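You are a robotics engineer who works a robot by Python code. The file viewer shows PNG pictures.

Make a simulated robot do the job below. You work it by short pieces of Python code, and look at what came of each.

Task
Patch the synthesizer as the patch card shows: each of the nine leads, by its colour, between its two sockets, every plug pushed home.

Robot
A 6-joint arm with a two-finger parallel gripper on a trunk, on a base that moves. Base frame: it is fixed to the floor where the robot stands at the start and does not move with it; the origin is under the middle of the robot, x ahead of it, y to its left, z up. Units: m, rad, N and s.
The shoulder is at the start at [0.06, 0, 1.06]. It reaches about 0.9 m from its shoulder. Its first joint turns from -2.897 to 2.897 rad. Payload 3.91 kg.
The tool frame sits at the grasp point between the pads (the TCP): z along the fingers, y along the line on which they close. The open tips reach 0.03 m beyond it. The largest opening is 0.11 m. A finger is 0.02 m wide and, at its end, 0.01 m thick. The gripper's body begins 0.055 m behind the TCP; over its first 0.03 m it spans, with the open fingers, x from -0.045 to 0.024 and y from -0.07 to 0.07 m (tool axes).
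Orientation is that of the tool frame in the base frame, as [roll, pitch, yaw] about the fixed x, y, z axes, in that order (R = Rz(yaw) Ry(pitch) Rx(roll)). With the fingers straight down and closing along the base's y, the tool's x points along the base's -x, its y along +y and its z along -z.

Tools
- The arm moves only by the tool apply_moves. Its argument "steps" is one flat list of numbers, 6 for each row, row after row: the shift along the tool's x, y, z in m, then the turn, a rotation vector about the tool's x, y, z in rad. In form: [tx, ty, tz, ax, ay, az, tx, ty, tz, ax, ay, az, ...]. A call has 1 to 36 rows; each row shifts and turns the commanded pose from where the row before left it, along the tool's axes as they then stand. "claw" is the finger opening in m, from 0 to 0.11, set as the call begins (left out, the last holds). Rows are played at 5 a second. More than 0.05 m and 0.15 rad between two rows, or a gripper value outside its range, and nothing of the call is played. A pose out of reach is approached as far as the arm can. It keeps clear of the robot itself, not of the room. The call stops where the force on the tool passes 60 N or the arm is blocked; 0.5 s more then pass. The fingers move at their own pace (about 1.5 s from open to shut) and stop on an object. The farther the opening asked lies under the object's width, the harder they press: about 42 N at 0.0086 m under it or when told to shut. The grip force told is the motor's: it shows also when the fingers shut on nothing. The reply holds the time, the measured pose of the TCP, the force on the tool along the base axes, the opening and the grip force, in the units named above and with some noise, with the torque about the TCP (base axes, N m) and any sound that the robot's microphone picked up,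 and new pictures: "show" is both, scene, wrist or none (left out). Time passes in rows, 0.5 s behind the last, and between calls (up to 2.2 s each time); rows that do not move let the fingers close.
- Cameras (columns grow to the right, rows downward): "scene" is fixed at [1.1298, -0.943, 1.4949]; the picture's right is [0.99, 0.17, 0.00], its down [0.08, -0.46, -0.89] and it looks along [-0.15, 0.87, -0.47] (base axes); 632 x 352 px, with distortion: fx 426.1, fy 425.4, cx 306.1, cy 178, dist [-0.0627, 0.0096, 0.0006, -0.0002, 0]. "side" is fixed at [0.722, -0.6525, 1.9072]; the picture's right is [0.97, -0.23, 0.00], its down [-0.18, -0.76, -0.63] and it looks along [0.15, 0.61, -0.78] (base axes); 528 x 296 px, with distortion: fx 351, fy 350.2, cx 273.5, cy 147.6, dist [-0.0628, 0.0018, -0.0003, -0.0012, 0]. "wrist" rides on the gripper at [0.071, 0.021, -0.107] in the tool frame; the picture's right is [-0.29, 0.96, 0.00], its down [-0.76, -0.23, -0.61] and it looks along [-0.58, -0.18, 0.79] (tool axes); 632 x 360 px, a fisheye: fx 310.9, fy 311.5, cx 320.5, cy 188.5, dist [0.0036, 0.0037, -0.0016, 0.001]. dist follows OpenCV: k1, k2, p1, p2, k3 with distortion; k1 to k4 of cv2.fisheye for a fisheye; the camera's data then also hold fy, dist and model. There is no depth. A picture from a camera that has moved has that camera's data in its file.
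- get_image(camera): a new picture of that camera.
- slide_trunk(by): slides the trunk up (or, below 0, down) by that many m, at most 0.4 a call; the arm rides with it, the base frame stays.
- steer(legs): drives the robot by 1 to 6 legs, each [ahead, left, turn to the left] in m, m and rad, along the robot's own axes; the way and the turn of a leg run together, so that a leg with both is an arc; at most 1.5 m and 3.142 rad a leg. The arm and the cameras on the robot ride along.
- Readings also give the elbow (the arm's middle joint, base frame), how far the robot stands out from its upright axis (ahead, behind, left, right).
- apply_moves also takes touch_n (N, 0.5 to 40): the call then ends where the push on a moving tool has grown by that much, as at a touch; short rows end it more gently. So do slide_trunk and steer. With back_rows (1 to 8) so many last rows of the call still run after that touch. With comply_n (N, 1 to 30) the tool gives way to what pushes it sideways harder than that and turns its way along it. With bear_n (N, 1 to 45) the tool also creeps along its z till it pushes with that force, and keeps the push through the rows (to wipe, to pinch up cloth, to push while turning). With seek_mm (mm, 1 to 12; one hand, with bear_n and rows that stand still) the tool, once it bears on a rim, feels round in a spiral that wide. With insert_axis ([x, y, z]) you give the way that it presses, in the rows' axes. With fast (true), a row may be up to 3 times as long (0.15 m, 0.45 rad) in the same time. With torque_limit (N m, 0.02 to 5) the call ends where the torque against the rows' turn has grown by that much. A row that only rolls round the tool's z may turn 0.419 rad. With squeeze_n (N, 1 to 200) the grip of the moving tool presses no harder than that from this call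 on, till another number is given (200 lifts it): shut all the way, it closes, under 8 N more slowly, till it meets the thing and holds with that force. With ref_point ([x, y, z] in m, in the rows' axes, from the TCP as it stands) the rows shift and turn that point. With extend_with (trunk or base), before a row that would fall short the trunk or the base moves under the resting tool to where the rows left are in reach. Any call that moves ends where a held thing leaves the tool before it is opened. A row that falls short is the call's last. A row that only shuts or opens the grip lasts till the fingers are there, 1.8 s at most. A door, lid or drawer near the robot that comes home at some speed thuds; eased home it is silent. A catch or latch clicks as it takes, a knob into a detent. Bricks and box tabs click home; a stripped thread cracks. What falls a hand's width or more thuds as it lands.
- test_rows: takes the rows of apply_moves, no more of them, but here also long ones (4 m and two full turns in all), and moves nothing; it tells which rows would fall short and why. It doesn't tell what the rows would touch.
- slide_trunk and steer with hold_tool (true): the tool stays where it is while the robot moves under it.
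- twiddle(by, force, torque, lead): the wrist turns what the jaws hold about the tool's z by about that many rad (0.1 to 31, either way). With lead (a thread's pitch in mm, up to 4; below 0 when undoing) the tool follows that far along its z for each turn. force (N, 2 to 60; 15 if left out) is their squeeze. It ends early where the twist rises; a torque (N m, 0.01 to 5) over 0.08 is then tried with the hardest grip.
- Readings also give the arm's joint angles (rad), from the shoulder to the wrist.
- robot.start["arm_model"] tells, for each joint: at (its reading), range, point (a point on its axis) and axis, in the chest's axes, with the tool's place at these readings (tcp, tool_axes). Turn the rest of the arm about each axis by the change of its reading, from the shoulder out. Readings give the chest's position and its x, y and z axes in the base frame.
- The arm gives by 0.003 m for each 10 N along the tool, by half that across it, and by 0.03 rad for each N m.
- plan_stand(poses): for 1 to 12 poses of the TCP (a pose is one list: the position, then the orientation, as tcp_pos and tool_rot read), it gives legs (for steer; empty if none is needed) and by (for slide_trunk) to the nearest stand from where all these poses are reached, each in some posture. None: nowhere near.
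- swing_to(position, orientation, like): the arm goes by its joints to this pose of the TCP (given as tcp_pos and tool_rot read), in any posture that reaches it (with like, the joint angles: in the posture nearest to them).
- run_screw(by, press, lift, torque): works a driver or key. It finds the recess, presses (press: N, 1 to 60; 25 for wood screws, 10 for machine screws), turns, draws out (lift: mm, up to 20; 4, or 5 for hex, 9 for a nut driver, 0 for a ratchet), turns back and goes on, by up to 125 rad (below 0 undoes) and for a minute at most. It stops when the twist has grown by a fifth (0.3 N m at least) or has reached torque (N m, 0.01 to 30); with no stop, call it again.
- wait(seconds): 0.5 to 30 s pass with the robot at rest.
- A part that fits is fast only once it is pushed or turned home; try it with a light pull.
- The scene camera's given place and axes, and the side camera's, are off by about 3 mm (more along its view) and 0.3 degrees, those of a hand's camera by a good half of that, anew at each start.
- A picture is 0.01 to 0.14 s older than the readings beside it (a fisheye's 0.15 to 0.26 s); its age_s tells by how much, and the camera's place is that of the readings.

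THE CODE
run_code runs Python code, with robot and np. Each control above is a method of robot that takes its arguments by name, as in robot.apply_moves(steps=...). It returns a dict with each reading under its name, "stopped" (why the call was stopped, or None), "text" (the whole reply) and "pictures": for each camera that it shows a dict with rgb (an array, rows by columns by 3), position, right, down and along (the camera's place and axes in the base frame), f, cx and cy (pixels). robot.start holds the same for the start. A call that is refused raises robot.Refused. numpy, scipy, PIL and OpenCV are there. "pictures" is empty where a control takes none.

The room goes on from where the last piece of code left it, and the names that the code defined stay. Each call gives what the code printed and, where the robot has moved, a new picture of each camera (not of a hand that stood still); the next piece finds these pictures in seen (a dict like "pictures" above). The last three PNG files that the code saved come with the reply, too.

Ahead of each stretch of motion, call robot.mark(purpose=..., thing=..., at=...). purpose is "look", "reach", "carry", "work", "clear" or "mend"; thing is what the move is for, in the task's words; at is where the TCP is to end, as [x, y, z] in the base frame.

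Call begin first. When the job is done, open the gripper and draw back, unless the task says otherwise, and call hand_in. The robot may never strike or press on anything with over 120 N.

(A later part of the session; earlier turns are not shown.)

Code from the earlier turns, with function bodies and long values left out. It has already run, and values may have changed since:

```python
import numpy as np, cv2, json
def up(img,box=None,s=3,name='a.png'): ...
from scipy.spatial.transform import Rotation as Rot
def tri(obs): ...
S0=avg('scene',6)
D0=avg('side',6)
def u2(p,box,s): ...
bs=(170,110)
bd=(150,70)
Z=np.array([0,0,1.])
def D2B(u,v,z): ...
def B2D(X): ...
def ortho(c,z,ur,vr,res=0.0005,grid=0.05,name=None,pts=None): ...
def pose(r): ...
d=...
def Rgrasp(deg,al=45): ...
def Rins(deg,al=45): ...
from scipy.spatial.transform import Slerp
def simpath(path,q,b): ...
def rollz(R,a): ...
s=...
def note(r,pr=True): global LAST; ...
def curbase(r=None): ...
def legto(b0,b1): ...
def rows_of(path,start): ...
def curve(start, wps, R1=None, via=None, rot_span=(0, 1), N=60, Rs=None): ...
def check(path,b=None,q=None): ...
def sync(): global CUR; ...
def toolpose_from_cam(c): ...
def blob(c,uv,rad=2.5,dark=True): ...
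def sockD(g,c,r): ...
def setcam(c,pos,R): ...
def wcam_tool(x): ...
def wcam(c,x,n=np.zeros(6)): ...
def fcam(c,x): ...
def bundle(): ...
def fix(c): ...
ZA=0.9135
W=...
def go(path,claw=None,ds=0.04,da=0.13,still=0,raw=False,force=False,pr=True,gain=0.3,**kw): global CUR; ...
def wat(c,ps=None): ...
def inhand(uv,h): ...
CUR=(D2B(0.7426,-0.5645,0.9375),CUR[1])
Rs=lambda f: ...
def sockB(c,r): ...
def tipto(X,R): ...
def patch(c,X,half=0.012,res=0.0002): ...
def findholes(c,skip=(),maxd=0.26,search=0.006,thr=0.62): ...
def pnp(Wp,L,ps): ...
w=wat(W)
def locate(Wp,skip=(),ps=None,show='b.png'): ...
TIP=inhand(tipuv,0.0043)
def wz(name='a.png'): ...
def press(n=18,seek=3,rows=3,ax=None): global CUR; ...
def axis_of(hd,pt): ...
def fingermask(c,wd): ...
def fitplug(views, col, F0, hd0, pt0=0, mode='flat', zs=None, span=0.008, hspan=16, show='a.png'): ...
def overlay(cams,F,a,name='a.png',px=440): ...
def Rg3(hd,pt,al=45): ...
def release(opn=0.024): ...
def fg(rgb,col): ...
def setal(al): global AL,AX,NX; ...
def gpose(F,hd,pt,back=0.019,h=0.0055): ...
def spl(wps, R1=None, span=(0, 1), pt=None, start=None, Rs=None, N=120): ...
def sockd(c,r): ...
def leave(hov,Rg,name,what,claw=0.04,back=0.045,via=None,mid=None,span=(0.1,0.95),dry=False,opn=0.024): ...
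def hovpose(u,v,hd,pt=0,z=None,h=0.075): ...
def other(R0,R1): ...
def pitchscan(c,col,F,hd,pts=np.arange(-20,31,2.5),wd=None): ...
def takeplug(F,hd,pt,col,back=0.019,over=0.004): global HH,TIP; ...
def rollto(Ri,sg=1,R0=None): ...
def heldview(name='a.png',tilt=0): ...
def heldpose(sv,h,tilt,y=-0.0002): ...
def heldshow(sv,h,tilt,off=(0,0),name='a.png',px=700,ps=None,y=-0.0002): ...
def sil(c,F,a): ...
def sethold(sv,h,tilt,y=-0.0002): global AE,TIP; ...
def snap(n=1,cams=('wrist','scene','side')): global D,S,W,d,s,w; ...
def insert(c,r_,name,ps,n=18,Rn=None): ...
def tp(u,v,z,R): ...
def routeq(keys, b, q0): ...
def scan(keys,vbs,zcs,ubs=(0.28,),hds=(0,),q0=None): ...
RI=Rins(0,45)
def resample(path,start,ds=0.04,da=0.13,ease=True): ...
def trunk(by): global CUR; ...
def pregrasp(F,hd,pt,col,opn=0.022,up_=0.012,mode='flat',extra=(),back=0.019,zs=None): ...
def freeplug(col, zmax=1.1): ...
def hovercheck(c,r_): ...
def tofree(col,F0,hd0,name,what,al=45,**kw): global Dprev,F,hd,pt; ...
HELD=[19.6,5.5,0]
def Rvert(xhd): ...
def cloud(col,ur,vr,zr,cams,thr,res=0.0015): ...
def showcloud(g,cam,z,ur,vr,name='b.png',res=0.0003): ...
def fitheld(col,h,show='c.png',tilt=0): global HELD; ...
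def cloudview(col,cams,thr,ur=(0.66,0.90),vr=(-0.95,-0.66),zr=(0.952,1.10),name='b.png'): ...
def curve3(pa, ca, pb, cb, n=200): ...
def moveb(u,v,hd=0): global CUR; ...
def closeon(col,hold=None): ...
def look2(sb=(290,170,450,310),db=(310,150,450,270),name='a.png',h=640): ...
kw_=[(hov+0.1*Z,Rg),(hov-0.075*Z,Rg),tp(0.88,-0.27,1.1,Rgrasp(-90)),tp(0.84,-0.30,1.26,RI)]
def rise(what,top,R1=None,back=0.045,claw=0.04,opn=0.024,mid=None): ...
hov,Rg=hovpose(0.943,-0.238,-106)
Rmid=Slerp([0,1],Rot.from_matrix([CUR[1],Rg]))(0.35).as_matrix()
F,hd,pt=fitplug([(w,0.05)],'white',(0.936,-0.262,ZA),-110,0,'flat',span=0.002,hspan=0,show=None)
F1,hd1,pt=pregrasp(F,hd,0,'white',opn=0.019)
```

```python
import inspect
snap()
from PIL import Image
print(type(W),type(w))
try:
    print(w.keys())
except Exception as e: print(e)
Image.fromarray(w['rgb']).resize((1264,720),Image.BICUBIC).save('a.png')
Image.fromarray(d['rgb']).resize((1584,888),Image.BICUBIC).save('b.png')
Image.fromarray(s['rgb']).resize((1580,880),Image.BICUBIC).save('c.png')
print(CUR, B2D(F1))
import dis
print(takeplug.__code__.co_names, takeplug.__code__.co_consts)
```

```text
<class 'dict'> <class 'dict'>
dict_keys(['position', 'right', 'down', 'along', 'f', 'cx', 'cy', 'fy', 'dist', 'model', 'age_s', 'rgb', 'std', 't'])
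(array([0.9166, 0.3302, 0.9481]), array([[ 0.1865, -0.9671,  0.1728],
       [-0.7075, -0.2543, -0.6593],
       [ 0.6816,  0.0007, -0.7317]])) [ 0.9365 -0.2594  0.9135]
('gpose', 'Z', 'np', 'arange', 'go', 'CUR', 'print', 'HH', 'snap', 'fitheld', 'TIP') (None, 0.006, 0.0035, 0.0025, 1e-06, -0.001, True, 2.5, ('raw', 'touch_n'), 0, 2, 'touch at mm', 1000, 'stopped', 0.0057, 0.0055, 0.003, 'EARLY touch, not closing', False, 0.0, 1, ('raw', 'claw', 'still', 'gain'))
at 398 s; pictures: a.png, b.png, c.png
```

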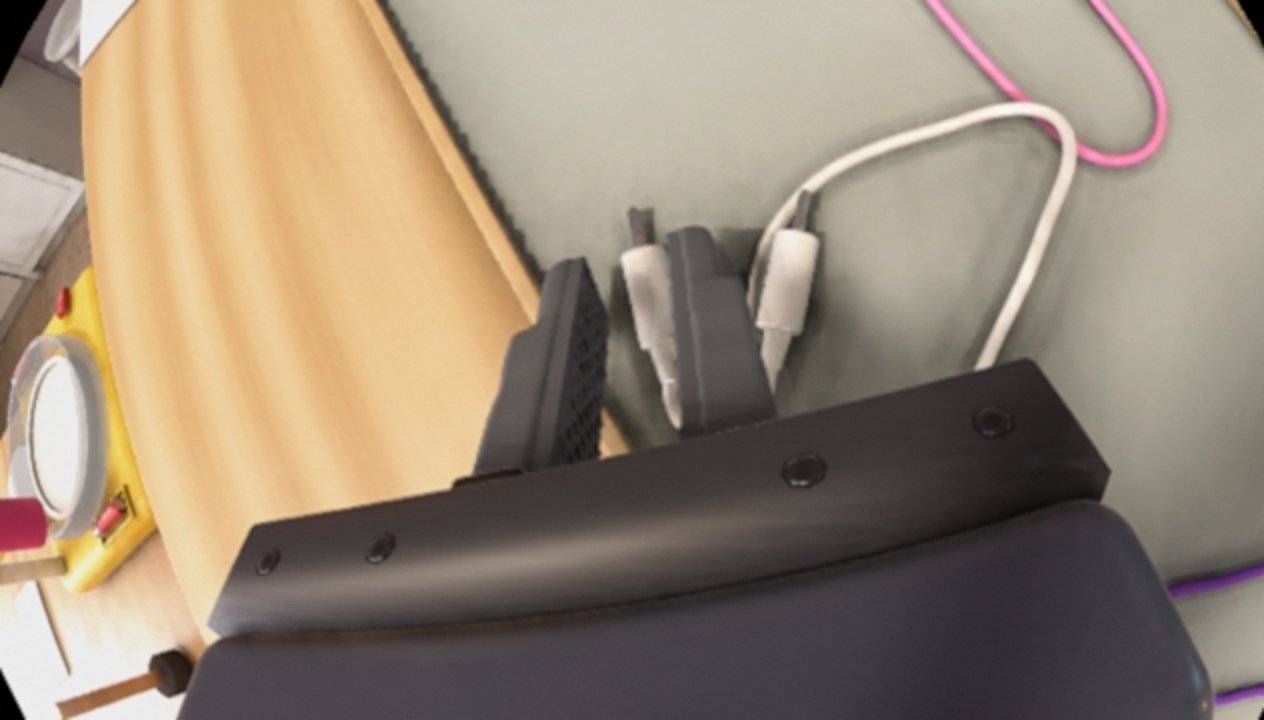

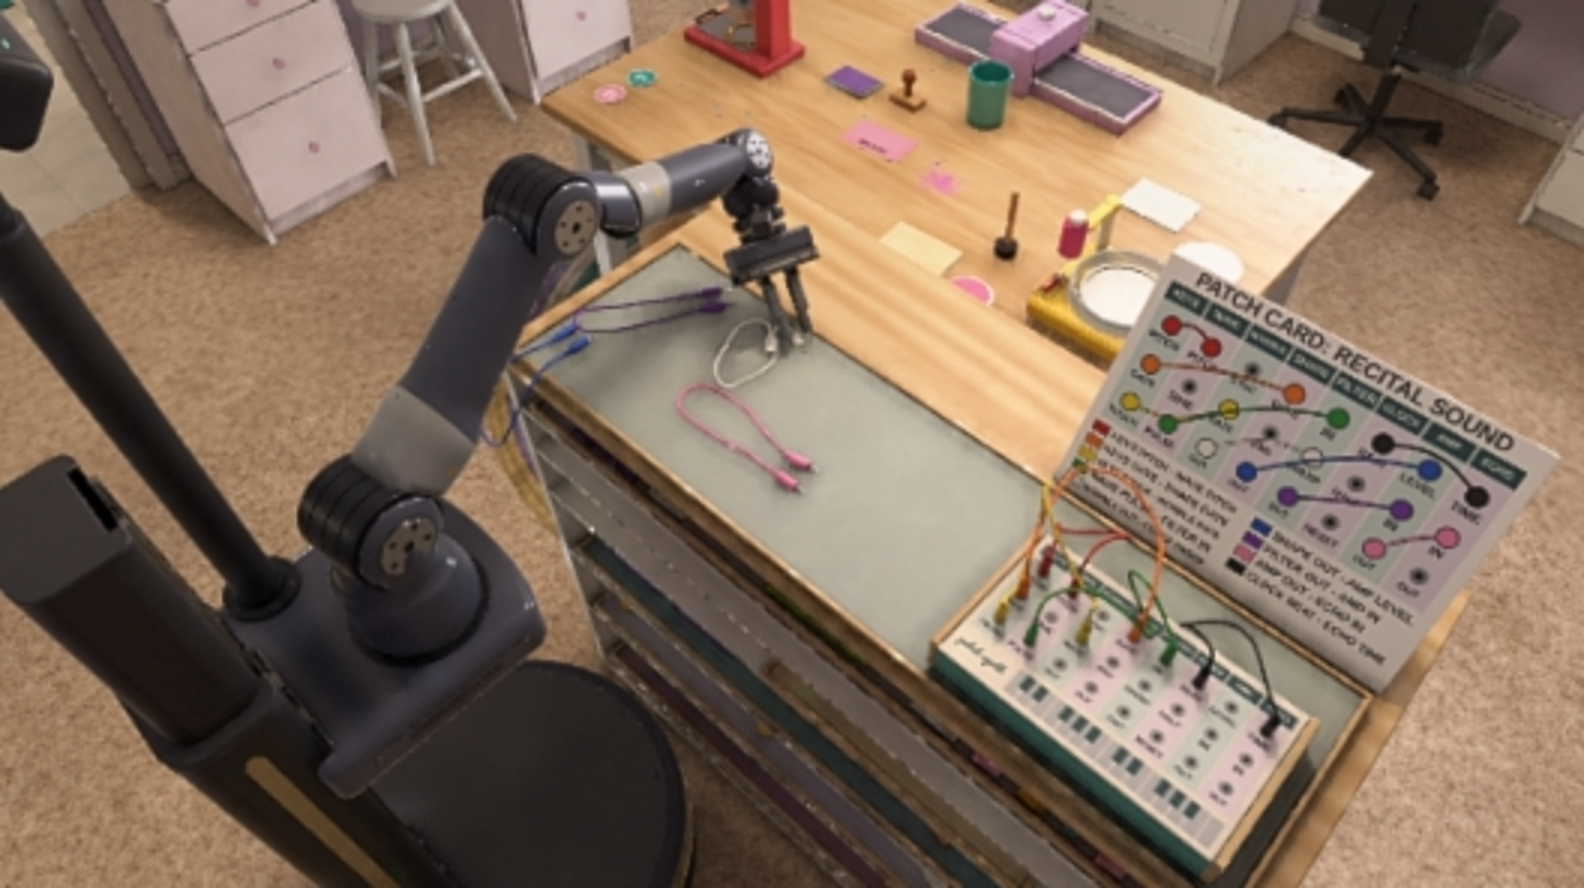

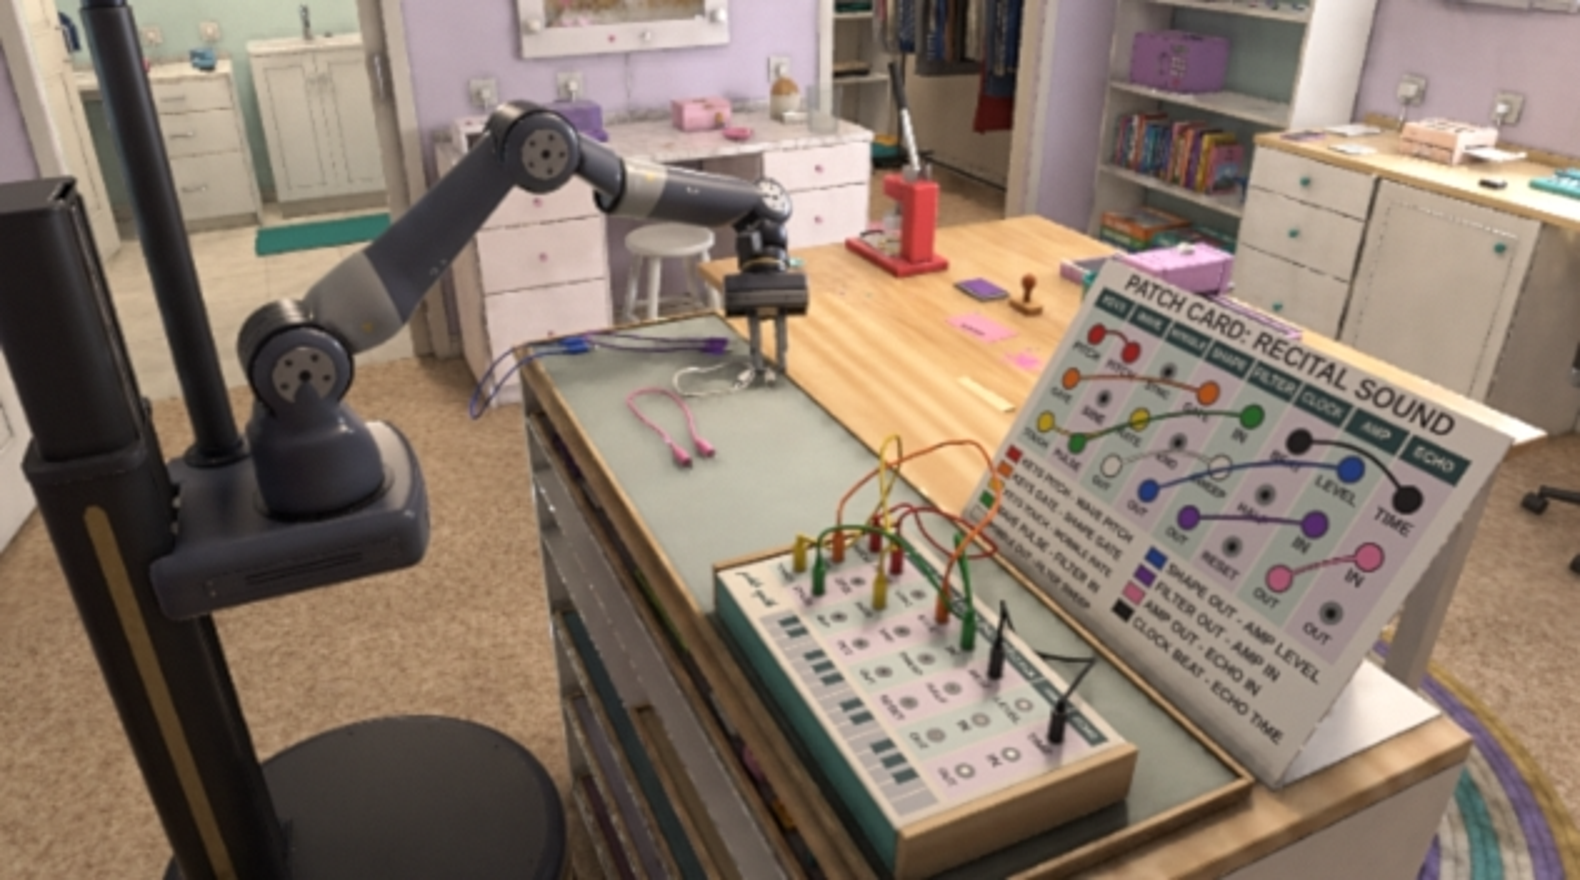

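```python
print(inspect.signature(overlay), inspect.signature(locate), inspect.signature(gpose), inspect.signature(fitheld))
Fx,hdx,ptx=fitplug([(w,0.019)],'white',B2D(F1),hd1,0,'flat',None,0.004,8)
print(B2D(Fx),hdx,ptx)
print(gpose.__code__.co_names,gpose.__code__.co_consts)
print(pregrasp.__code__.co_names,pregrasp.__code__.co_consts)
```

```text
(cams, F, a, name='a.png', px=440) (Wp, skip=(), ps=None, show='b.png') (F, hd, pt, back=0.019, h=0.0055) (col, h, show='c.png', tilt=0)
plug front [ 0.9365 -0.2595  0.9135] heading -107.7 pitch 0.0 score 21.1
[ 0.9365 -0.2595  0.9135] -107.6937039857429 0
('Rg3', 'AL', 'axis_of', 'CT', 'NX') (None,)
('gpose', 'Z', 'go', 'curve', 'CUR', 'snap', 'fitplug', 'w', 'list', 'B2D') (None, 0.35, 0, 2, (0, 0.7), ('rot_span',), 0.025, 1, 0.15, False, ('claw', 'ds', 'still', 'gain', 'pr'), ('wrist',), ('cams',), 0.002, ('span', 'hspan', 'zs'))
at 398 s; pictures: a.png
```

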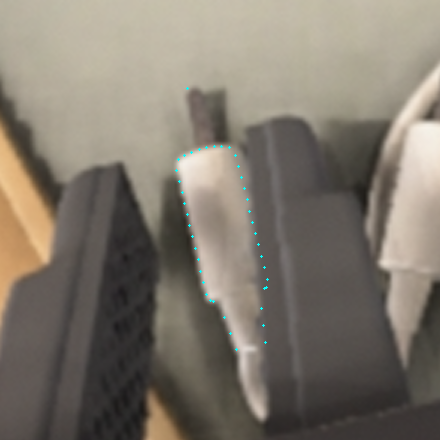

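```python
robot.mark(purpose='reach',thing='white lead, first plug',at=[float(x) for x in gpose(F1,hd1,0)[0]])
ok=takeplug(F1,hd1,0,'white')
print(ok,HELD,TIP,AE)
```

```text
sim n 9 margin 0.37 minq6 1.62 jump 0.02 [-0.14  1.08  0.    0.81 -0.66  1.62 -1.03]
t 399.9 tcpD [ 0.9435 -0.23    0.9363] F [-0.5, -0.6, 0.0] M [-0.01, -0.03, -0.01] w 0.019 0.0 q [-0.14, 1.07, 0.0, 0.82, -0.665, 1.618, -1.028] stop stopped in row 7: the force on the tool changed by as much as was asked; the commanded pose now lies on the row's line, as far along as the tool got
   | joints allow a turn about the tool's z of: [4.014, -1.92]
   | stopped in row 7: the force on the tool changed by as much as was asked; the commanded pose now lies on the row's line, as far along as the tool got
   err mm [-2.7 -0.9  3.4] deg [ 0.09 -0.22  0.01]
touch at mm -0.11458400177244421
sim n 1 margin 0.39 minq6 1.62 jump 0.01 [-0.14  1.08  0.    0.81 -0.67  1.62 -1.03]
t 400.7 tcpD [ 0.9436 -0.2302  0.9365] F [0.2, -0.4, 1.7] M [0.0, -0.03, 0.0] w 0.0102 41.8 q [-0.14, 1.072, 0.0, 0.819, -0.667, 1.62, -1.028] stop None
   | mean force: [0.71, 0.17, 1.01]
   | joints allow a turn about the tool's z of: [4.014, -1.92]
   err mm [-1.8 -0.5  0.2] deg [-0.06 -0.14 -0.15]
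held: front 19.0 mm, y -0.33 mm, yaw 0.2 deg, score 8.6
True [np.float64(18.754858507640456), 5.5, 0] [ 0.0176 -0.0002  0.0477] 43
at 401 s; pictures: scene, wrist, side, c.png
```

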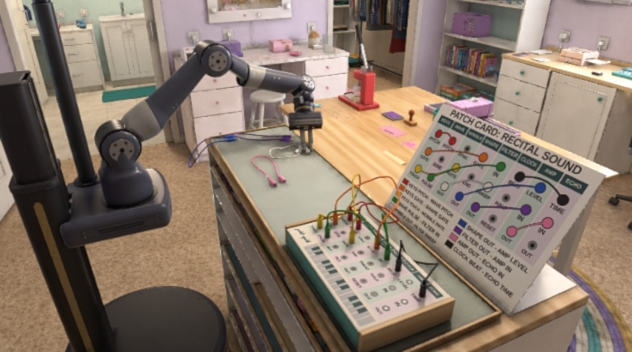

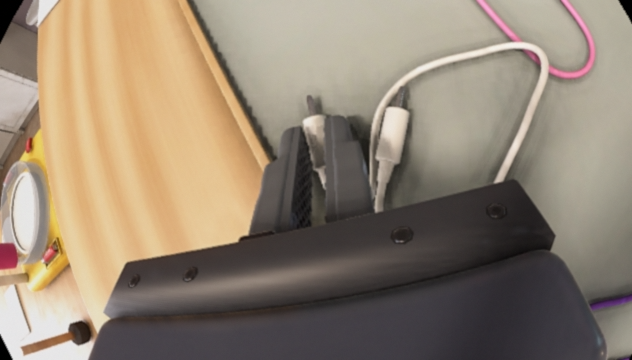

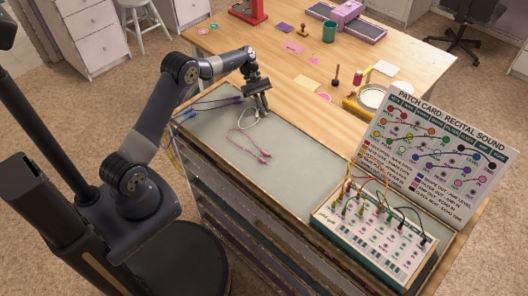

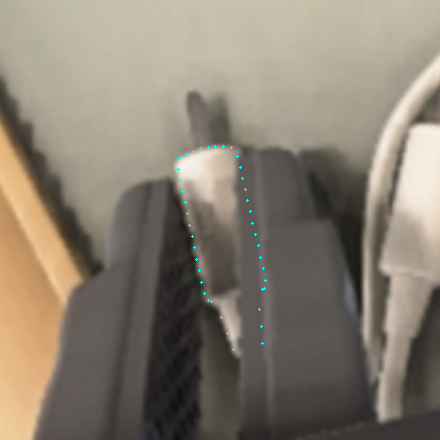

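```python
HELD[1]=5.0;sethold(*HELD)
Ri=Rins(0,AE)
snap()
ortho(d,ZA,(0.72,1.0),(-0.36,-0.05),res=0.0004,name='a.png')
ortho(w,ZA,(0.72,1.0),(-0.36,-0.05),res=0.0004,name='b.png')
Image.fromarray(s['rgb'][120:180,250:330]).resize((960,720),Image.BICUBIC).save('c.png')
print(TIP, Ri, CUR)
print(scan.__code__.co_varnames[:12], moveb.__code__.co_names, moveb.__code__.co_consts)
```

```text
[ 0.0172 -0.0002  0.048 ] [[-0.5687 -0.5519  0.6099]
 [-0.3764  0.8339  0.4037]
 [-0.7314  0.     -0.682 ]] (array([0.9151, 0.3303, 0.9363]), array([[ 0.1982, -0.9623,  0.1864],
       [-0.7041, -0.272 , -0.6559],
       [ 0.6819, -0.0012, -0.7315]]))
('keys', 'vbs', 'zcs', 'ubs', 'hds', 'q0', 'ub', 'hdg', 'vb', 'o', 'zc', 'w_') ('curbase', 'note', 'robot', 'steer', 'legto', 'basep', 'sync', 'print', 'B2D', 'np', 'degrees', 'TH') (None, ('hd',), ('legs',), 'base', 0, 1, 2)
at 401 s; pictures: a.png, b.png, c.png
```

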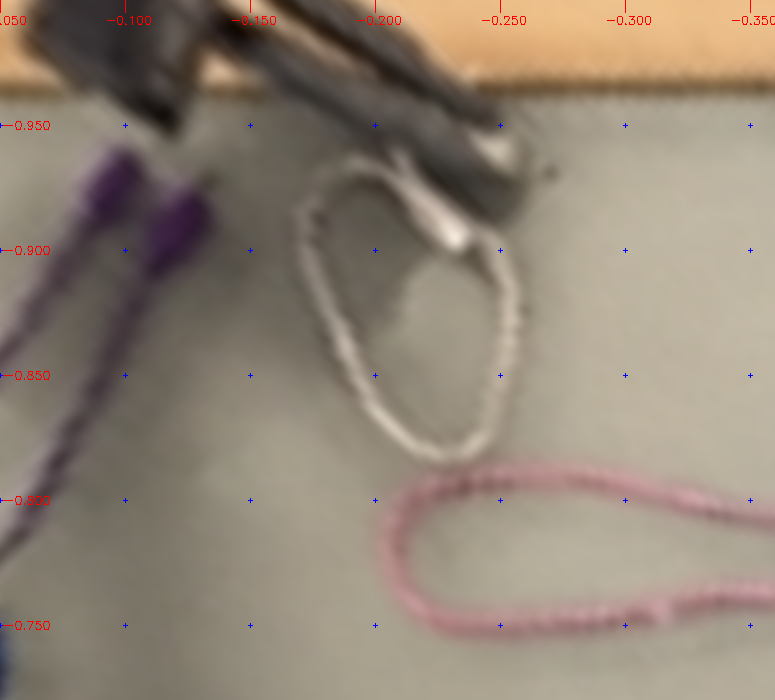

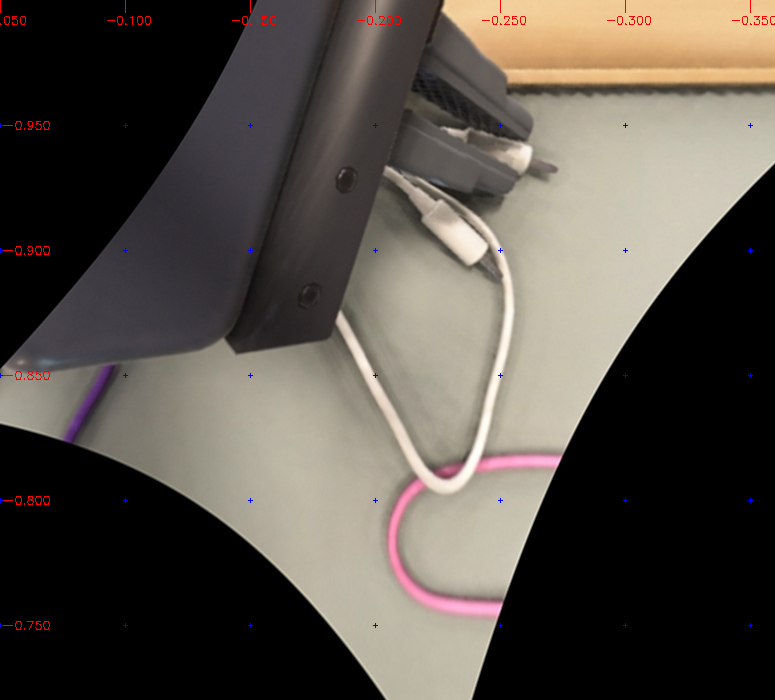

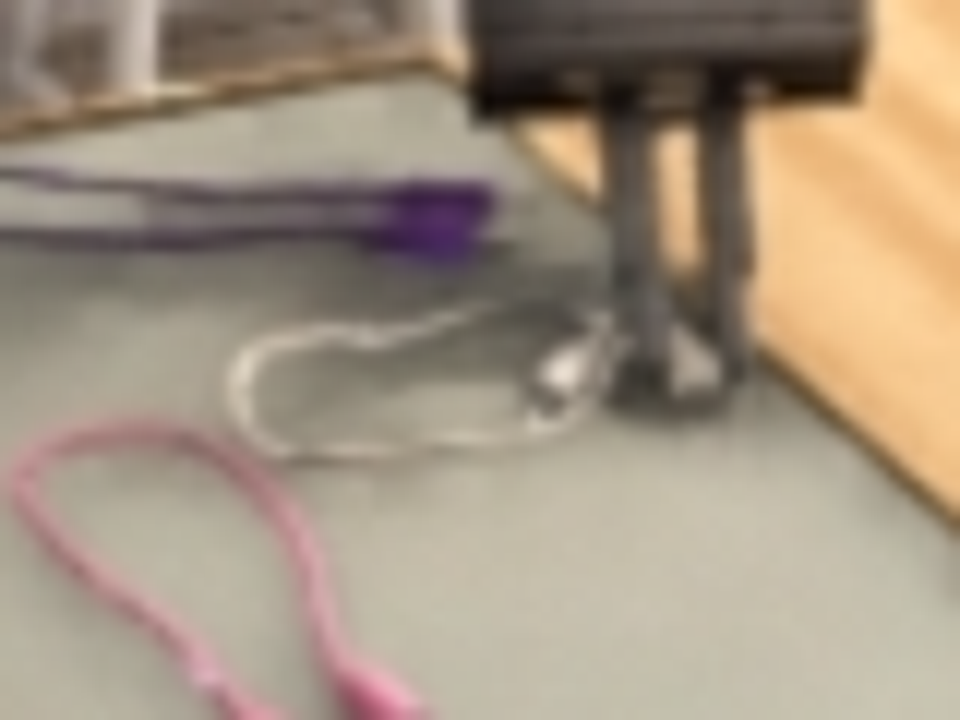

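```python
a=sockd(2,2); b=sockd(4,1)
keys=[tp(0.82,-0.47,1.24,Ri),tp(0.80,-0.50,1.15,Ri),tp(0.72,-0.70,1.02,Ri),tp(a[0],a[1],0.94,Ri),
      tp(0.70,-0.62,1.12,Ri),tp(0.705,-0.80,1.20,Ri),tp(0.79,-0.95,1.16,Ri),tp(0.90,-0.95,1.11,Ri),tp(0.92,-0.88,1.06,Ri),tp(b[0],b[1],0.94,Ri)]
scan(keys,[-0.34,-0.42,-0.5,-0.58],[0.96,1.02,1.08],ubs=(0.305,))
```

```text
0.305 0 -0.34 z0.96 m-9.00 s0.00 j9.00 | z1.02 m-9.00 s0.00 j9.00 | z1.08 m-9.00 s0.00 j9.00
0.305 0 -0.42 z0.96 m-9.00 s0.00 j9.00 | z1.02 m0.03 s0.74 j0.30 | z1.08 m0.35 s0.57 j0.23
0.305 0 -0.5 z0.96 m0.43 s0.75 j0.19 | z1.02 m0.65 s0.63 j0.23 | z1.08 m0.55 s0.45 j0.31
0.305 0 -0.58 z0.96 m0.65 s0.62 j0.24 | z1.02 m0.52 s0.51 j0.31 | z1.08 m0.41 s0.31 j0.47
at 401 s; pictures: none, as the robot has not moved
```

```python
path=spl([(0.925,-0.266,0.96),(0.89,-0.235,1.08),(0.84,-0.19,1.25)],Ri,(0.1,0.95))
print(check(path))
```

```text
248,  0.    ,  0.8096, -0.6649,  1.6679, -1.0594]), array([-0.151 ,  1.0202,  0.    ,  0.8091, -0.6649,  1.6723, -1.0618]), array([-0.1485,  1.0102,  0.    ,  0.8116, -0.655 ,  1.67  , -1.0538]), array([-0.1459,  1.0002,  0.    ,  0.8142, -0.645 ,  1.6674, -1.0456]), array([-0.1434,  0.9901,  0.    ,  0.817 , -0.6351,  1.6648, -1.0374]), array([-0.1408,  0.98  ,  0.    ,  0.8199, -0.6252,  1.662 , -1.0291]), array([-0.1383,  0.9698,  0.    ,  0.823 , -0.6153,  1.6592, -1.0207]), array([-0.1357,  0.9596,  0.    ,  0.8262, -0.6054,  1.6562, -1.0122]), array([-0.1332,  0.9494,  0.    ,  0.8296, -0.5955,  1.653 , -1.0037]), array([-0.1307,  0.939 ,  0.    ,  0.8332, -0.5857,  1.6498, -0.9951]), array([-0.1281,  0.9287,  0.    ,  0.8369, -0.5759,  1.6464, -0.9864]), array([-0.1256,  0.9182,  0.    ,  0.8408, -0.5661,  1.6429, -0.9777]), array([-0.1231,  0.9077,  0.    ,  0.8449, -0.5563,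  1.6392, -0.9689]), array([-0.1206,  0.8972,  0.    ,  0.8491, -0.5465,  1.6355, -0.9601]), array([-0.1181,  0.8866,  0.    ,  0.8535, -0.5368,  1.6316, -0.9512]), array([-0.1156,  0.876 ,  0.    ,  0.858 , -0.5271,  1.6276, -0.9423]), array([-0.1131,  0.8653,  0.    ,  0.8626, -0.5175,  1.6234, -0.9333]), array([-0.1107,  0.8546,  0.    ,  0.8674, -0.5079,  1.6192, -0.9243]), array([-0.1082,  0.8438,  0.    ,  0.8723, -0.4983,  1.6148, -0.9152]), array([-0.1057,  0.8331,  0.    ,  0.8773, -0.4888,  1.6103, -0.9062]), array([-0.1032,  0.8222,  0.    ,  0.8824, -0.4793,  1.6057, -0.8971]), array([-0.1007,  0.8114,  0.    ,  0.8876, -0.4698,  1.601 , -0.8879]), array([-0.0982,  0.8005,  0.    ,  0.893 , -0.4604,  1.5962, -0.8788]), array([-0.0958,  0.7896,  0.    ,  0.8984, -0.451 ,  1.5912, -0.8697]), array([-0.0933,  0.7786,  0.    ,  0.9039, -0.4417,  1.5862, -0.8605]), array([-0.0908,  0.7677,  0.    ,  0.9096, -0.4324,  1.581 , -0.8513]), array([-0.0883,  0.7567,  0.    ,  0.9152, -0.4232,  1.5758, -0.8421]), array([-0.0858,  0.7457,  0.    ,  0.921 , -0.414 ,  1.5704, -0.8329]), array([-0.0833,  0.7347,  0.    ,  0.9268, -0.4049,  1.5649, -0.8237]), array([-0.0808,  0.7237,  0.    ,  0.9327, -0.3958,  1.5594, -0.8146]), array([-0.0783,  0.7127,  0.    ,  0.9387, -0.3867,  1.5537, -0.8054]), array([-0.0758,  0.7016,  0.    ,  0.9447, -0.3777,  1.548 , -0.7962]), array([-0.0733,  0.6906,  0.    ,  0.9508, -0.3688,  1.5421, -0.787 ]), array([-0.0708,  0.6796,  0.    ,  0.9569, -0.3599,  1.5362, -0.7778]), array([-0.0683,  0.6686,  0.    ,  0.963 , -0.3511,  1.5302, -0.7687]), array([-0.0657,  0.6575,  0.    ,  0.9692, -0.3423,  1.5241, -0.7595]), array([-0.0632,  0.6465,  0.    ,  0.9754, -0.3335,  1.5179, -0.7504]), array([-0.0606,  0.6355,  0.    ,  0.9816, -0.3249,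  1.5117, -0.7413]), array([-0.0581,  0.6246,  0.    ,  0.9878, -0.3162,  1.5054, -0.7322]), array([-0.0555,  0.6136,  0.    ,  0.9941, -0.3077,  1.4989, -0.7231]), array([-0.053 ,  0.6027,  0.    ,  1.0003, -0.2991,  1.4925, -0.714 ]), array([-0.0504,  0.5917,  0.    ,  1.0066, -0.2907,  1.4859, -0.705 ]), array([-0.0478,  0.5809,  0.    ,  1.0128, -0.2823,  1.4793, -0.6959]), array([-0.0452,  0.57  ,  0.    ,  1.0191, -0.2739,  1.4726, -0.6869]), array([-0.0426,  0.5592,  0.    ,  1.0253, -0.2656,  1.4658, -0.6779]), array([-0.04  ,  0.5484,  0.    ,  1.0315, -0.2574,  1.459 , -0.669 ]), array([-0.0373,  0.5376,  0.    ,  1.0377, -0.2492,  1.4521, -0.66  ]), array([-0.0347,  0.5269,  0.    ,  1.0439, -0.241 ,  1.4452, -0.6511]), array([-0.032 ,  0.5163,  0.    ,  1.0501, -0.233 ,  1.4382, -0.6421]), array([-0.0294,  0.5057,  0.    ,  1.0562, -0.2249,  1.4311, -0.6332]), array([-0.0268,  0.495 ,  0.    ,  1.0624, -0.217 ,  1.424 , -0.6243]), array([-0.0241,  0.4844,  0.    ,  1.0686, -0.2091,  1.4168, -0.6154]), array([-0.0215,  0.4739,  0.    ,  1.0749, -0.2012,  1.4095, -0.6065]), array([-0.0189,  0.4633,  0.    ,  1.0812, -0.1934,  1.4021, -0.5975]), array([-0.0163,  0.4527,  0.    ,  1.0874, -0.1857,  1.3946, -0.5886]), array([-0.0137,  0.4422,  0.    ,  1.0938, -0.1781,  1.3871, -0.5796]), array([-0.0112,  0.4317,  0.    ,  1.1001, -0.1705,  1.3795, -0.5707]), array([-0.0086,  0.4212,  0.    ,  1.1065, -0.163 ,  1.3718, -0.5617]), array([-0.0061,  0.4107,  0.    ,  1.1129, -0.1555,  1.3641, -0.5526]), array([-0.0036,  0.4002,  0.    ,  1.1193, -0.1482,  1.3562, -0.5436]), array([-0.0012,  0.3898,  0.    ,  1.1258, -0.1409,  1.3483, -0.5346]), array([ 0.0013,  0.3794,  0.    ,  1.1323, -0.1336,  1.3403, -0.5255]), array([ 0.0037,  0.369 ,  0.    ,  1.1387, -0.1265,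  1.3323, -0.5164]), array([ 0.0061,  0.3586,  0.    ,  1.1453, -0.1194,  1.3242, -0.5072]), array([ 0.0084,  0.3482,  0.    ,  1.1518, -0.1125,  1.316 , -0.498 ]), array([ 0.0107,  0.3379,  0.    ,  1.1583, -0.1056,  1.3077, -0.4888]), array([ 0.013 ,  0.3275,  0.    ,  1.1649, -0.0988,  1.2994, -0.4796]), array([ 0.0153,  0.3172,  0.    ,  1.1715, -0.092 ,  1.291 , -0.4703]), array([ 0.0174,  0.307 ,  0.    ,  1.1781, -0.0854,  1.2825, -0.4609]), array([ 0.0196,  0.2967,  0.    ,  1.1847, -0.0789,  1.274 , -0.4515]), array([ 0.0217,  0.2865,  0.    ,  1.1913, -0.0724,  1.2654, -0.4421]), array([ 0.0238,  0.2763,  0.    ,  1.198 , -0.0661,  1.2567, -0.4325]), array([ 0.0258,  0.2661,  0.    ,  1.2046, -0.0599,  1.2479, -0.423 ]), array([ 0.0277,  0.256 ,  0.    ,  1.2113, -0.0538,  1.2391, -0.4133]), array([ 0.0296,  0.2459,  0.    ,  1.218 , -0.0478,  1.2303, -0.4036]), array([ 0.0314,  0.2358,  0.    ,  1.2246, -0.0419,  1.2213, -0.3939]), array([ 0.0332,  0.2257,  0.    ,  1.2313, -0.0362,  1.2123, -0.384 ]), array([ 0.0349,  0.2157,  0.    ,  1.238 , -0.0306,  1.2032, -0.374 ]), array([ 0.0365,  0.2057,  0.    ,  1.2447, -0.0251,  1.1941, -0.364 ]), array([ 0.0381,  0.1957,  0.    ,  1.2514, -0.0197,  1.1848, -0.3539]), array([ 0.0396,  0.1858,  0.    ,  1.2581, -0.0145,  1.1756, -0.3436]), array([ 0.041 ,  0.1759,  0.    ,  1.2648, -0.0095,  1.1662, -0.3333]), array([ 0.0423,  0.166 ,  0.    ,  1.2714, -0.0046,  1.1568, -0.3228]), array([ 0.0435,  0.1562,  0.    ,  1.2781,  0.0001,  1.1473, -0.3122]), array([ 0.0447,  0.1464,  0.    ,  1.2848,  0.0047,  1.1378, -0.3015]), array([ 0.0457,  0.1367,  0.    ,  1.2915,  0.009 ,  1.1282, -0.2907]), array([ 0.0467,  0.127 ,  0.    ,  1.2981,  0.0132,  1.1185, -0.2797]), array([ 0.0475,  0.1173,  0.    ,  1.3048,  0.0172,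  1.1088, -0.2685]), array([ 0.0482,  0.1077,  0.    ,  1.3114,  0.0209,  1.099 , -0.2572]), array([ 0.0488,  0.0981,  0.    ,  1.318 ,  0.0245,  1.0892, -0.2457]), array([ 0.0494,  0.0885,  0.    ,  1.3246,  0.0278,  1.0793, -0.2341]), array([ 0.0497,  0.079 ,  0.    ,  1.3312,  0.0309,  1.0693, -0.2222]), array([ 0.05  ,  0.0696,  0.    ,  1.3378,  0.0337,  1.0593, -0.2102]), array([ 0.0501,  0.0602,  0.    ,  1.3443,  0.0363,  1.0492, -0.1979]), array([ 0.0501,  0.0508,  0.    ,  1.3508,  0.0386,  1.0391, -0.1854]), array([ 0.05  ,  0.0415,  0.    ,  1.3573,  0.0406,  1.0289, -0.1726]), array([ 0.0497,  0.0323,  0.    ,  1.3638,  0.0423,  1.0186, -0.1597]), array([ 0.0492,  0.0231,  0.    ,  1.3702,  0.0437,  1.0083, -0.1464]), array([ 0.0486,  0.014 ,  0.    ,  1.3766,  0.0448,  0.9979, -0.1329]), array([ 0.0478,  0.0049,  0.    ,  1.383 ,  0.0455,  0.9875, -0.119 ]), array([ 0.0469, -0.0041,  0.    ,  1.3893,  0.0459,  0.9771, -0.1049]), array([ 0.0458, -0.0131,  0.    ,  1.3956,  0.0458,  0.9666, -0.0904]), array([ 0.0445, -0.0219,  0.    ,  1.4018,  0.0454,  0.956 , -0.0756]), array([ 0.043 , -0.0308,  0.    ,  1.408 ,  0.0445,  0.9454, -0.0604]), array([ 0.0405, -0.0323,  0.    ,  1.4011,  0.0418,  0.9537, -0.0568]), array([ 0.038 , -0.0337,  0.    ,  1.3941,  0.0394,  0.9621, -0.0535]), array([ 0.0356, -0.0351,  0.    ,  1.3869,  0.037 ,  0.9705, -0.0502]), array([ 0.0331, -0.0364,  0.    ,  1.3797,  0.0347,  0.9789, -0.047 ]), array([ 0.0307, -0.0376,  0.    ,  1.3725,  0.0323,  0.9873, -0.0438]), array([ 0.0282, -0.0388,  0.    ,  1.3651,  0.03  ,  0.9957, -0.0406])], np.float64(0.33478643791395424), np.float64(0.9454385732174228), np.float64(0.015180194200332918))
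at 401 s; pictures: none, as the robot has not moved
```

```python
robot.mark(purpose='carry',thing='white lead, first plug to WOBBLE OUT',at=[float(x) for x in tp(*sockd(2,2)[:2],0.9605,Ri)[0]])
go(path,ds=0.03)
snap()
freeplug('white')
```

```text
sim n 19 margin 0.34 minq6 0.96 jump 0.09 [ 0.03 -0.04  0.    1.37  0.03  1.   -0.04]
t 405.2 tcpD [ 0.8161 -0.1885  1.2952] F [-0.2, 0.0, -1.0] M [0.0, -0.01, 0.02] w 0.0102 42.1 q [0.03, -0.037, 0.0, 1.365, 0.03, 0.991, -0.044] stop None
   | joints allow a turn about the tool's z of: [2.967, -2.967]
   err mm [-0.5  1.3 -0.2] deg [-0.13 -0.13  0.2 ]
free plug [ 0.9289 -0.0946  0.917 ] offset from held tip [ 0.089  0.095 -0.333]
at 407 s; pictures: scene, wrist, side, a.png
```

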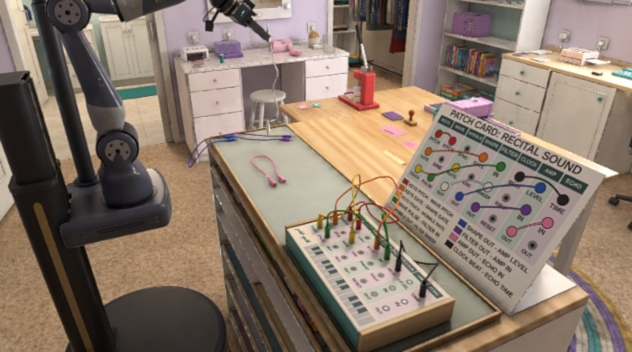

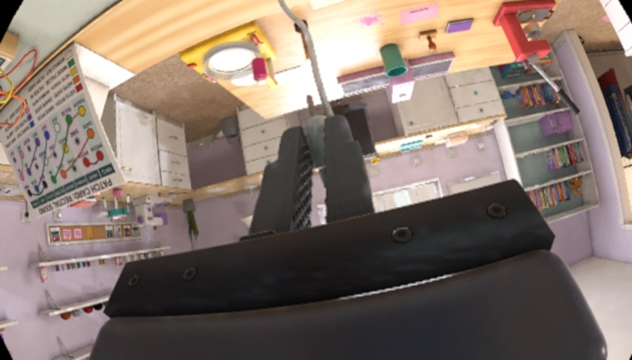

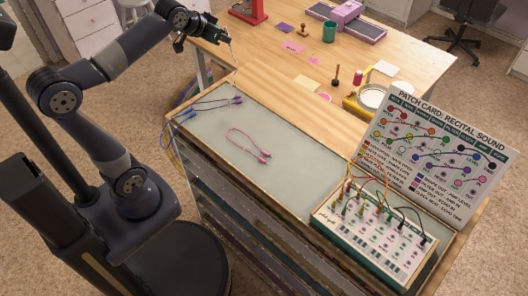

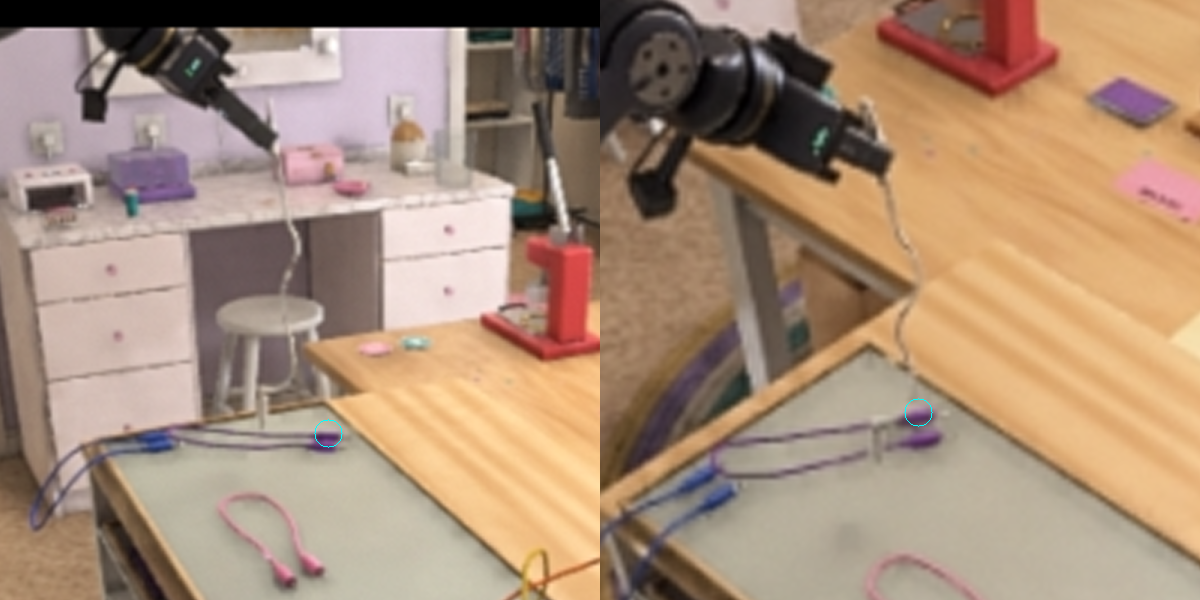

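```python
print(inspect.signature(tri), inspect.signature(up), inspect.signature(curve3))
def crop(img,box,k):
    return Image.fromarray(img[box[1]:box[3],box[0]:box[2]]).resize(((box[2]-box[0])*k,(box[3]-box[1])*k),Image.BICUBIC)
A=crop(s['rgb'],(235,10,305,150),6); B=crop(d['rgb'],(190,10,260,150),6); C=crop(w['rgb'],(260,0,400,210),4)
im=Image.new('RGB',(420+420+560,840)); im.paste(A,(0,0)); im.paste(B,(420,0)); im.paste(C,(840,0)); im.save('a.png')
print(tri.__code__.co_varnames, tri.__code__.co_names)
```

```text
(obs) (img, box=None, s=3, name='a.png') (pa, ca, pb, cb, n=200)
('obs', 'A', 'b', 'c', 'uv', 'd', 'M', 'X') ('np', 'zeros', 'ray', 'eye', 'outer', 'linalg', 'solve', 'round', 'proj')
at 407 s; pictures: a.png
```

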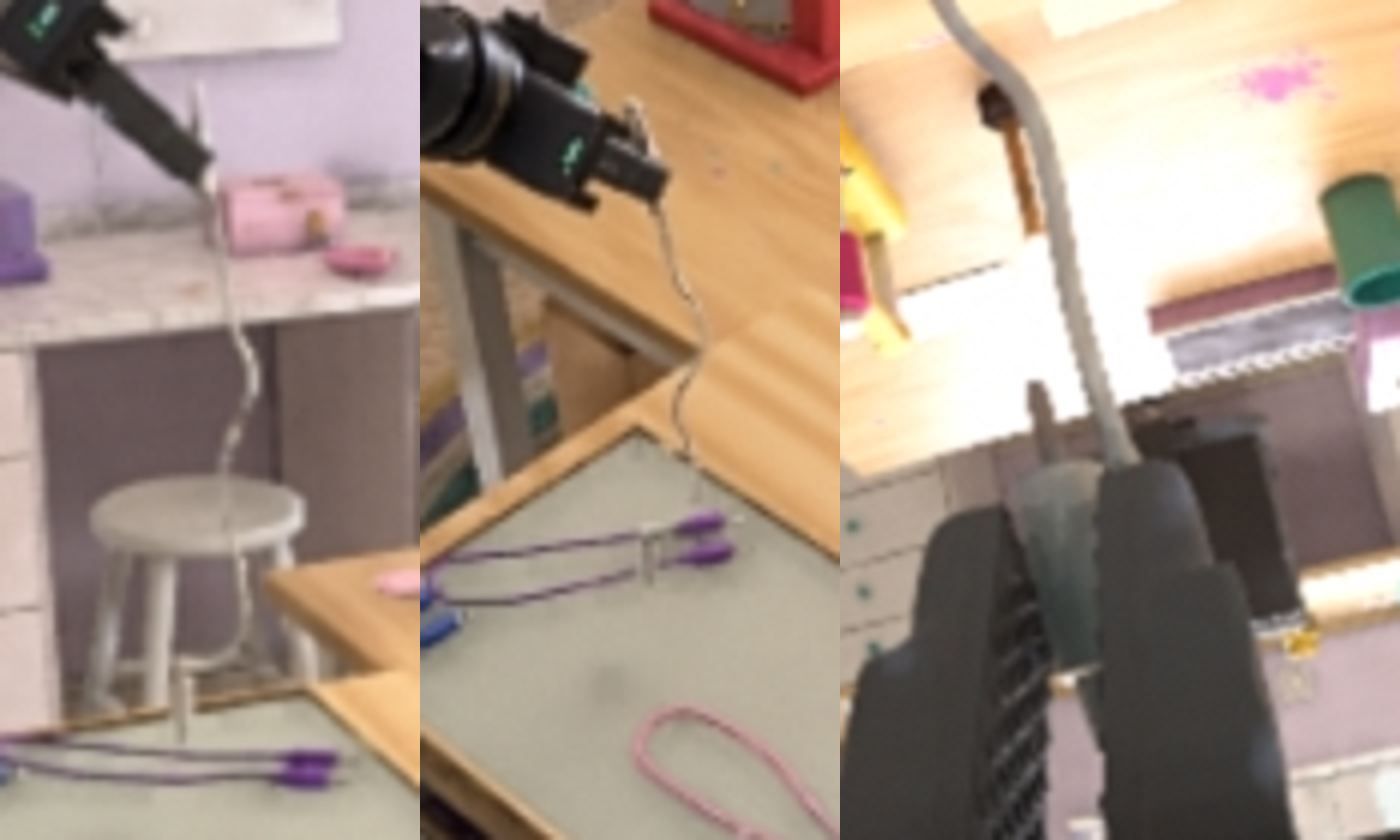

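```python
r_=tri([(s,(265,129.2)),(d,(228,103.3))]); print(B2D(r_[0]) if isinstance(r_,tuple) else B2D(r_), r_)
```

```text
[ 0.8321 -0.1528  0.977 ] (array([0.7782, 0.3318, 0.977 ]), [array([ 0.76, -0.51]), array([-0.52,  0.6 ])])
at 407 s; pictures: none, as the robot has not moved
```

```python
moveb(0.305,-0.50)
robot.wait(seconds=0.5)
snap()
A=crop(s['rgb'],(250,0,350,220),4); B=crop(d['rgb'],(240,30,340,200),5)
im=Image.new('RGB',(900,880)); im.paste(A,(0,0)); im.paste(B,(400,0)); im.save('a.png')
print(B2D(CUR[0]+CUR[1]@TIP))
```

```text
t 410.1 tcpD [ 0.8051 -0.5046  1.2948] F [-0.3, 0.4, 0.3] M [-0.04, -0.03, -0.02] w 0.0102 42.5 q [0.026, -0.035, 0.0, 1.365, 0.021, 0.991, -0.03] stop None
base [ 0.3035 -0.4955  0.    ] 0.13262257417931891
[ 0.8287 -0.505   1.2495]
at 411 s; pictures: scene, wrist, side, a.png
```

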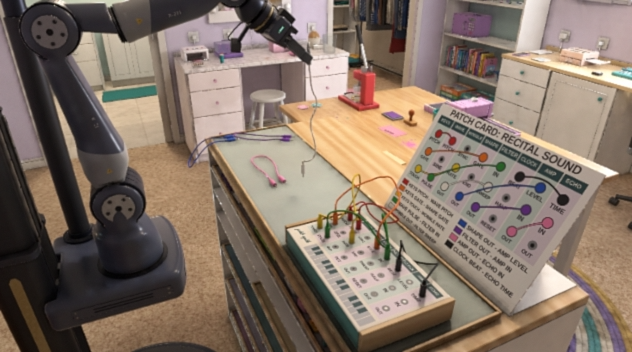

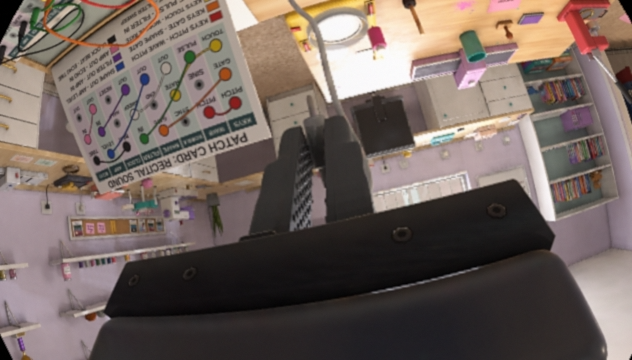

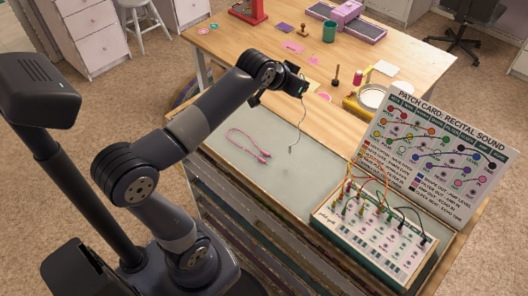

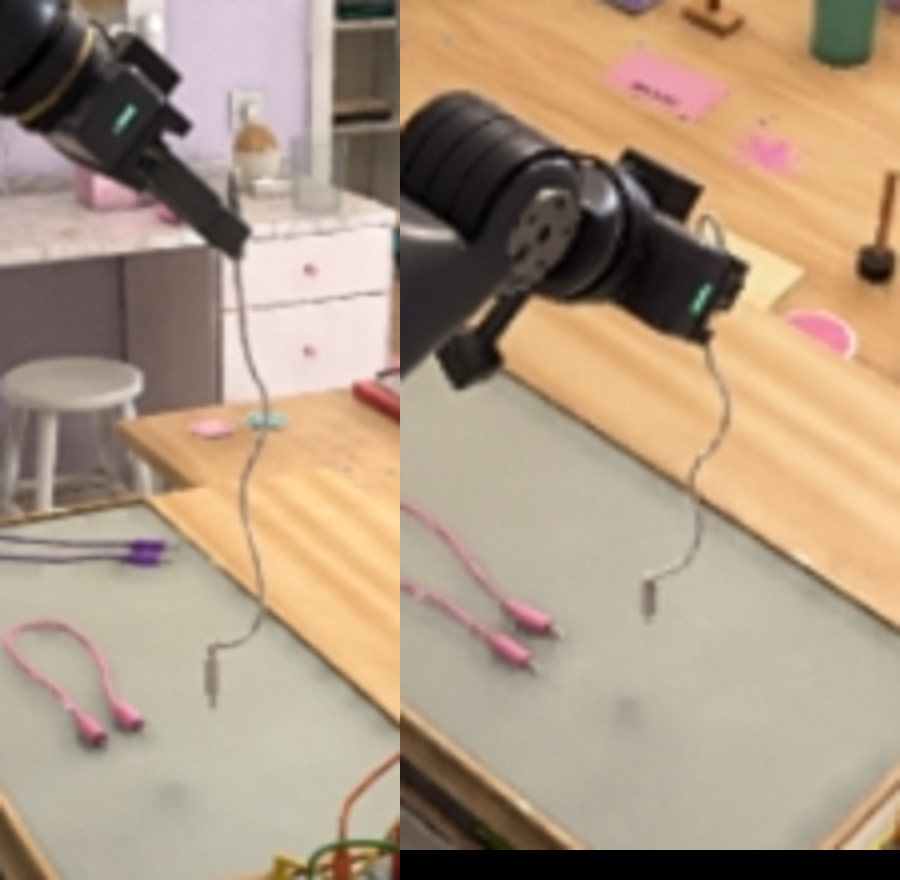

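```python
a=sockd(2,2)
path=spl([(0.822,-0.512,1.20),(0.80,-0.545,1.15),(0.755,-0.63,1.085),(0.722,-0.72,1.03),(0.732,-0.776,0.998),(a[0]-0.004,a[1],0.975),(a[0],a[1],a[2]+0.007)],Ri)
go(path,ds=0.02,still=2)
ps=hovercheck(2,2)
```

```text
sim n 25 margin 0.7 minq6 0.68 jump 0.12 [ 0.9   0.39  0.    1.81  1.11  0.69 -1.71]
t 416.7 tcpD [ 0.7411 -0.7847  1.0055] F [0.5, 0.0, 0.0] M [0.0, 0.0, -0.02] w 0.0102 42.2 q [0.904, 0.391, 0.0, 1.813, 1.121, 0.693, -1.721] stop None
   | mean force: [-0.25, 0.13, -0.27]
   | joints allow a turn about the tool's z of: [4.712, -1.222]
   err mm [ 1.2 -1.5 -0.4] deg [ 0.   -0.18  0.06]
pnp n 4 shift mm [ 0.42 -0.58  0.45] rot deg [-0.02 -0.05  0.13] res [0.  0.2 0.1 0. ]
pnp n 7 shift mm [ 0.72 -0.52  0.3 ] rot deg [-0.08 -0.07  0.02] res [0.  0.  0.1 0.  0.2 0.1 0.1]
tip-socket mm [ 1.1603 -1.0547  7.2294]
at 417 s; pictures: scene, wrist, side, b.png, a.png
```

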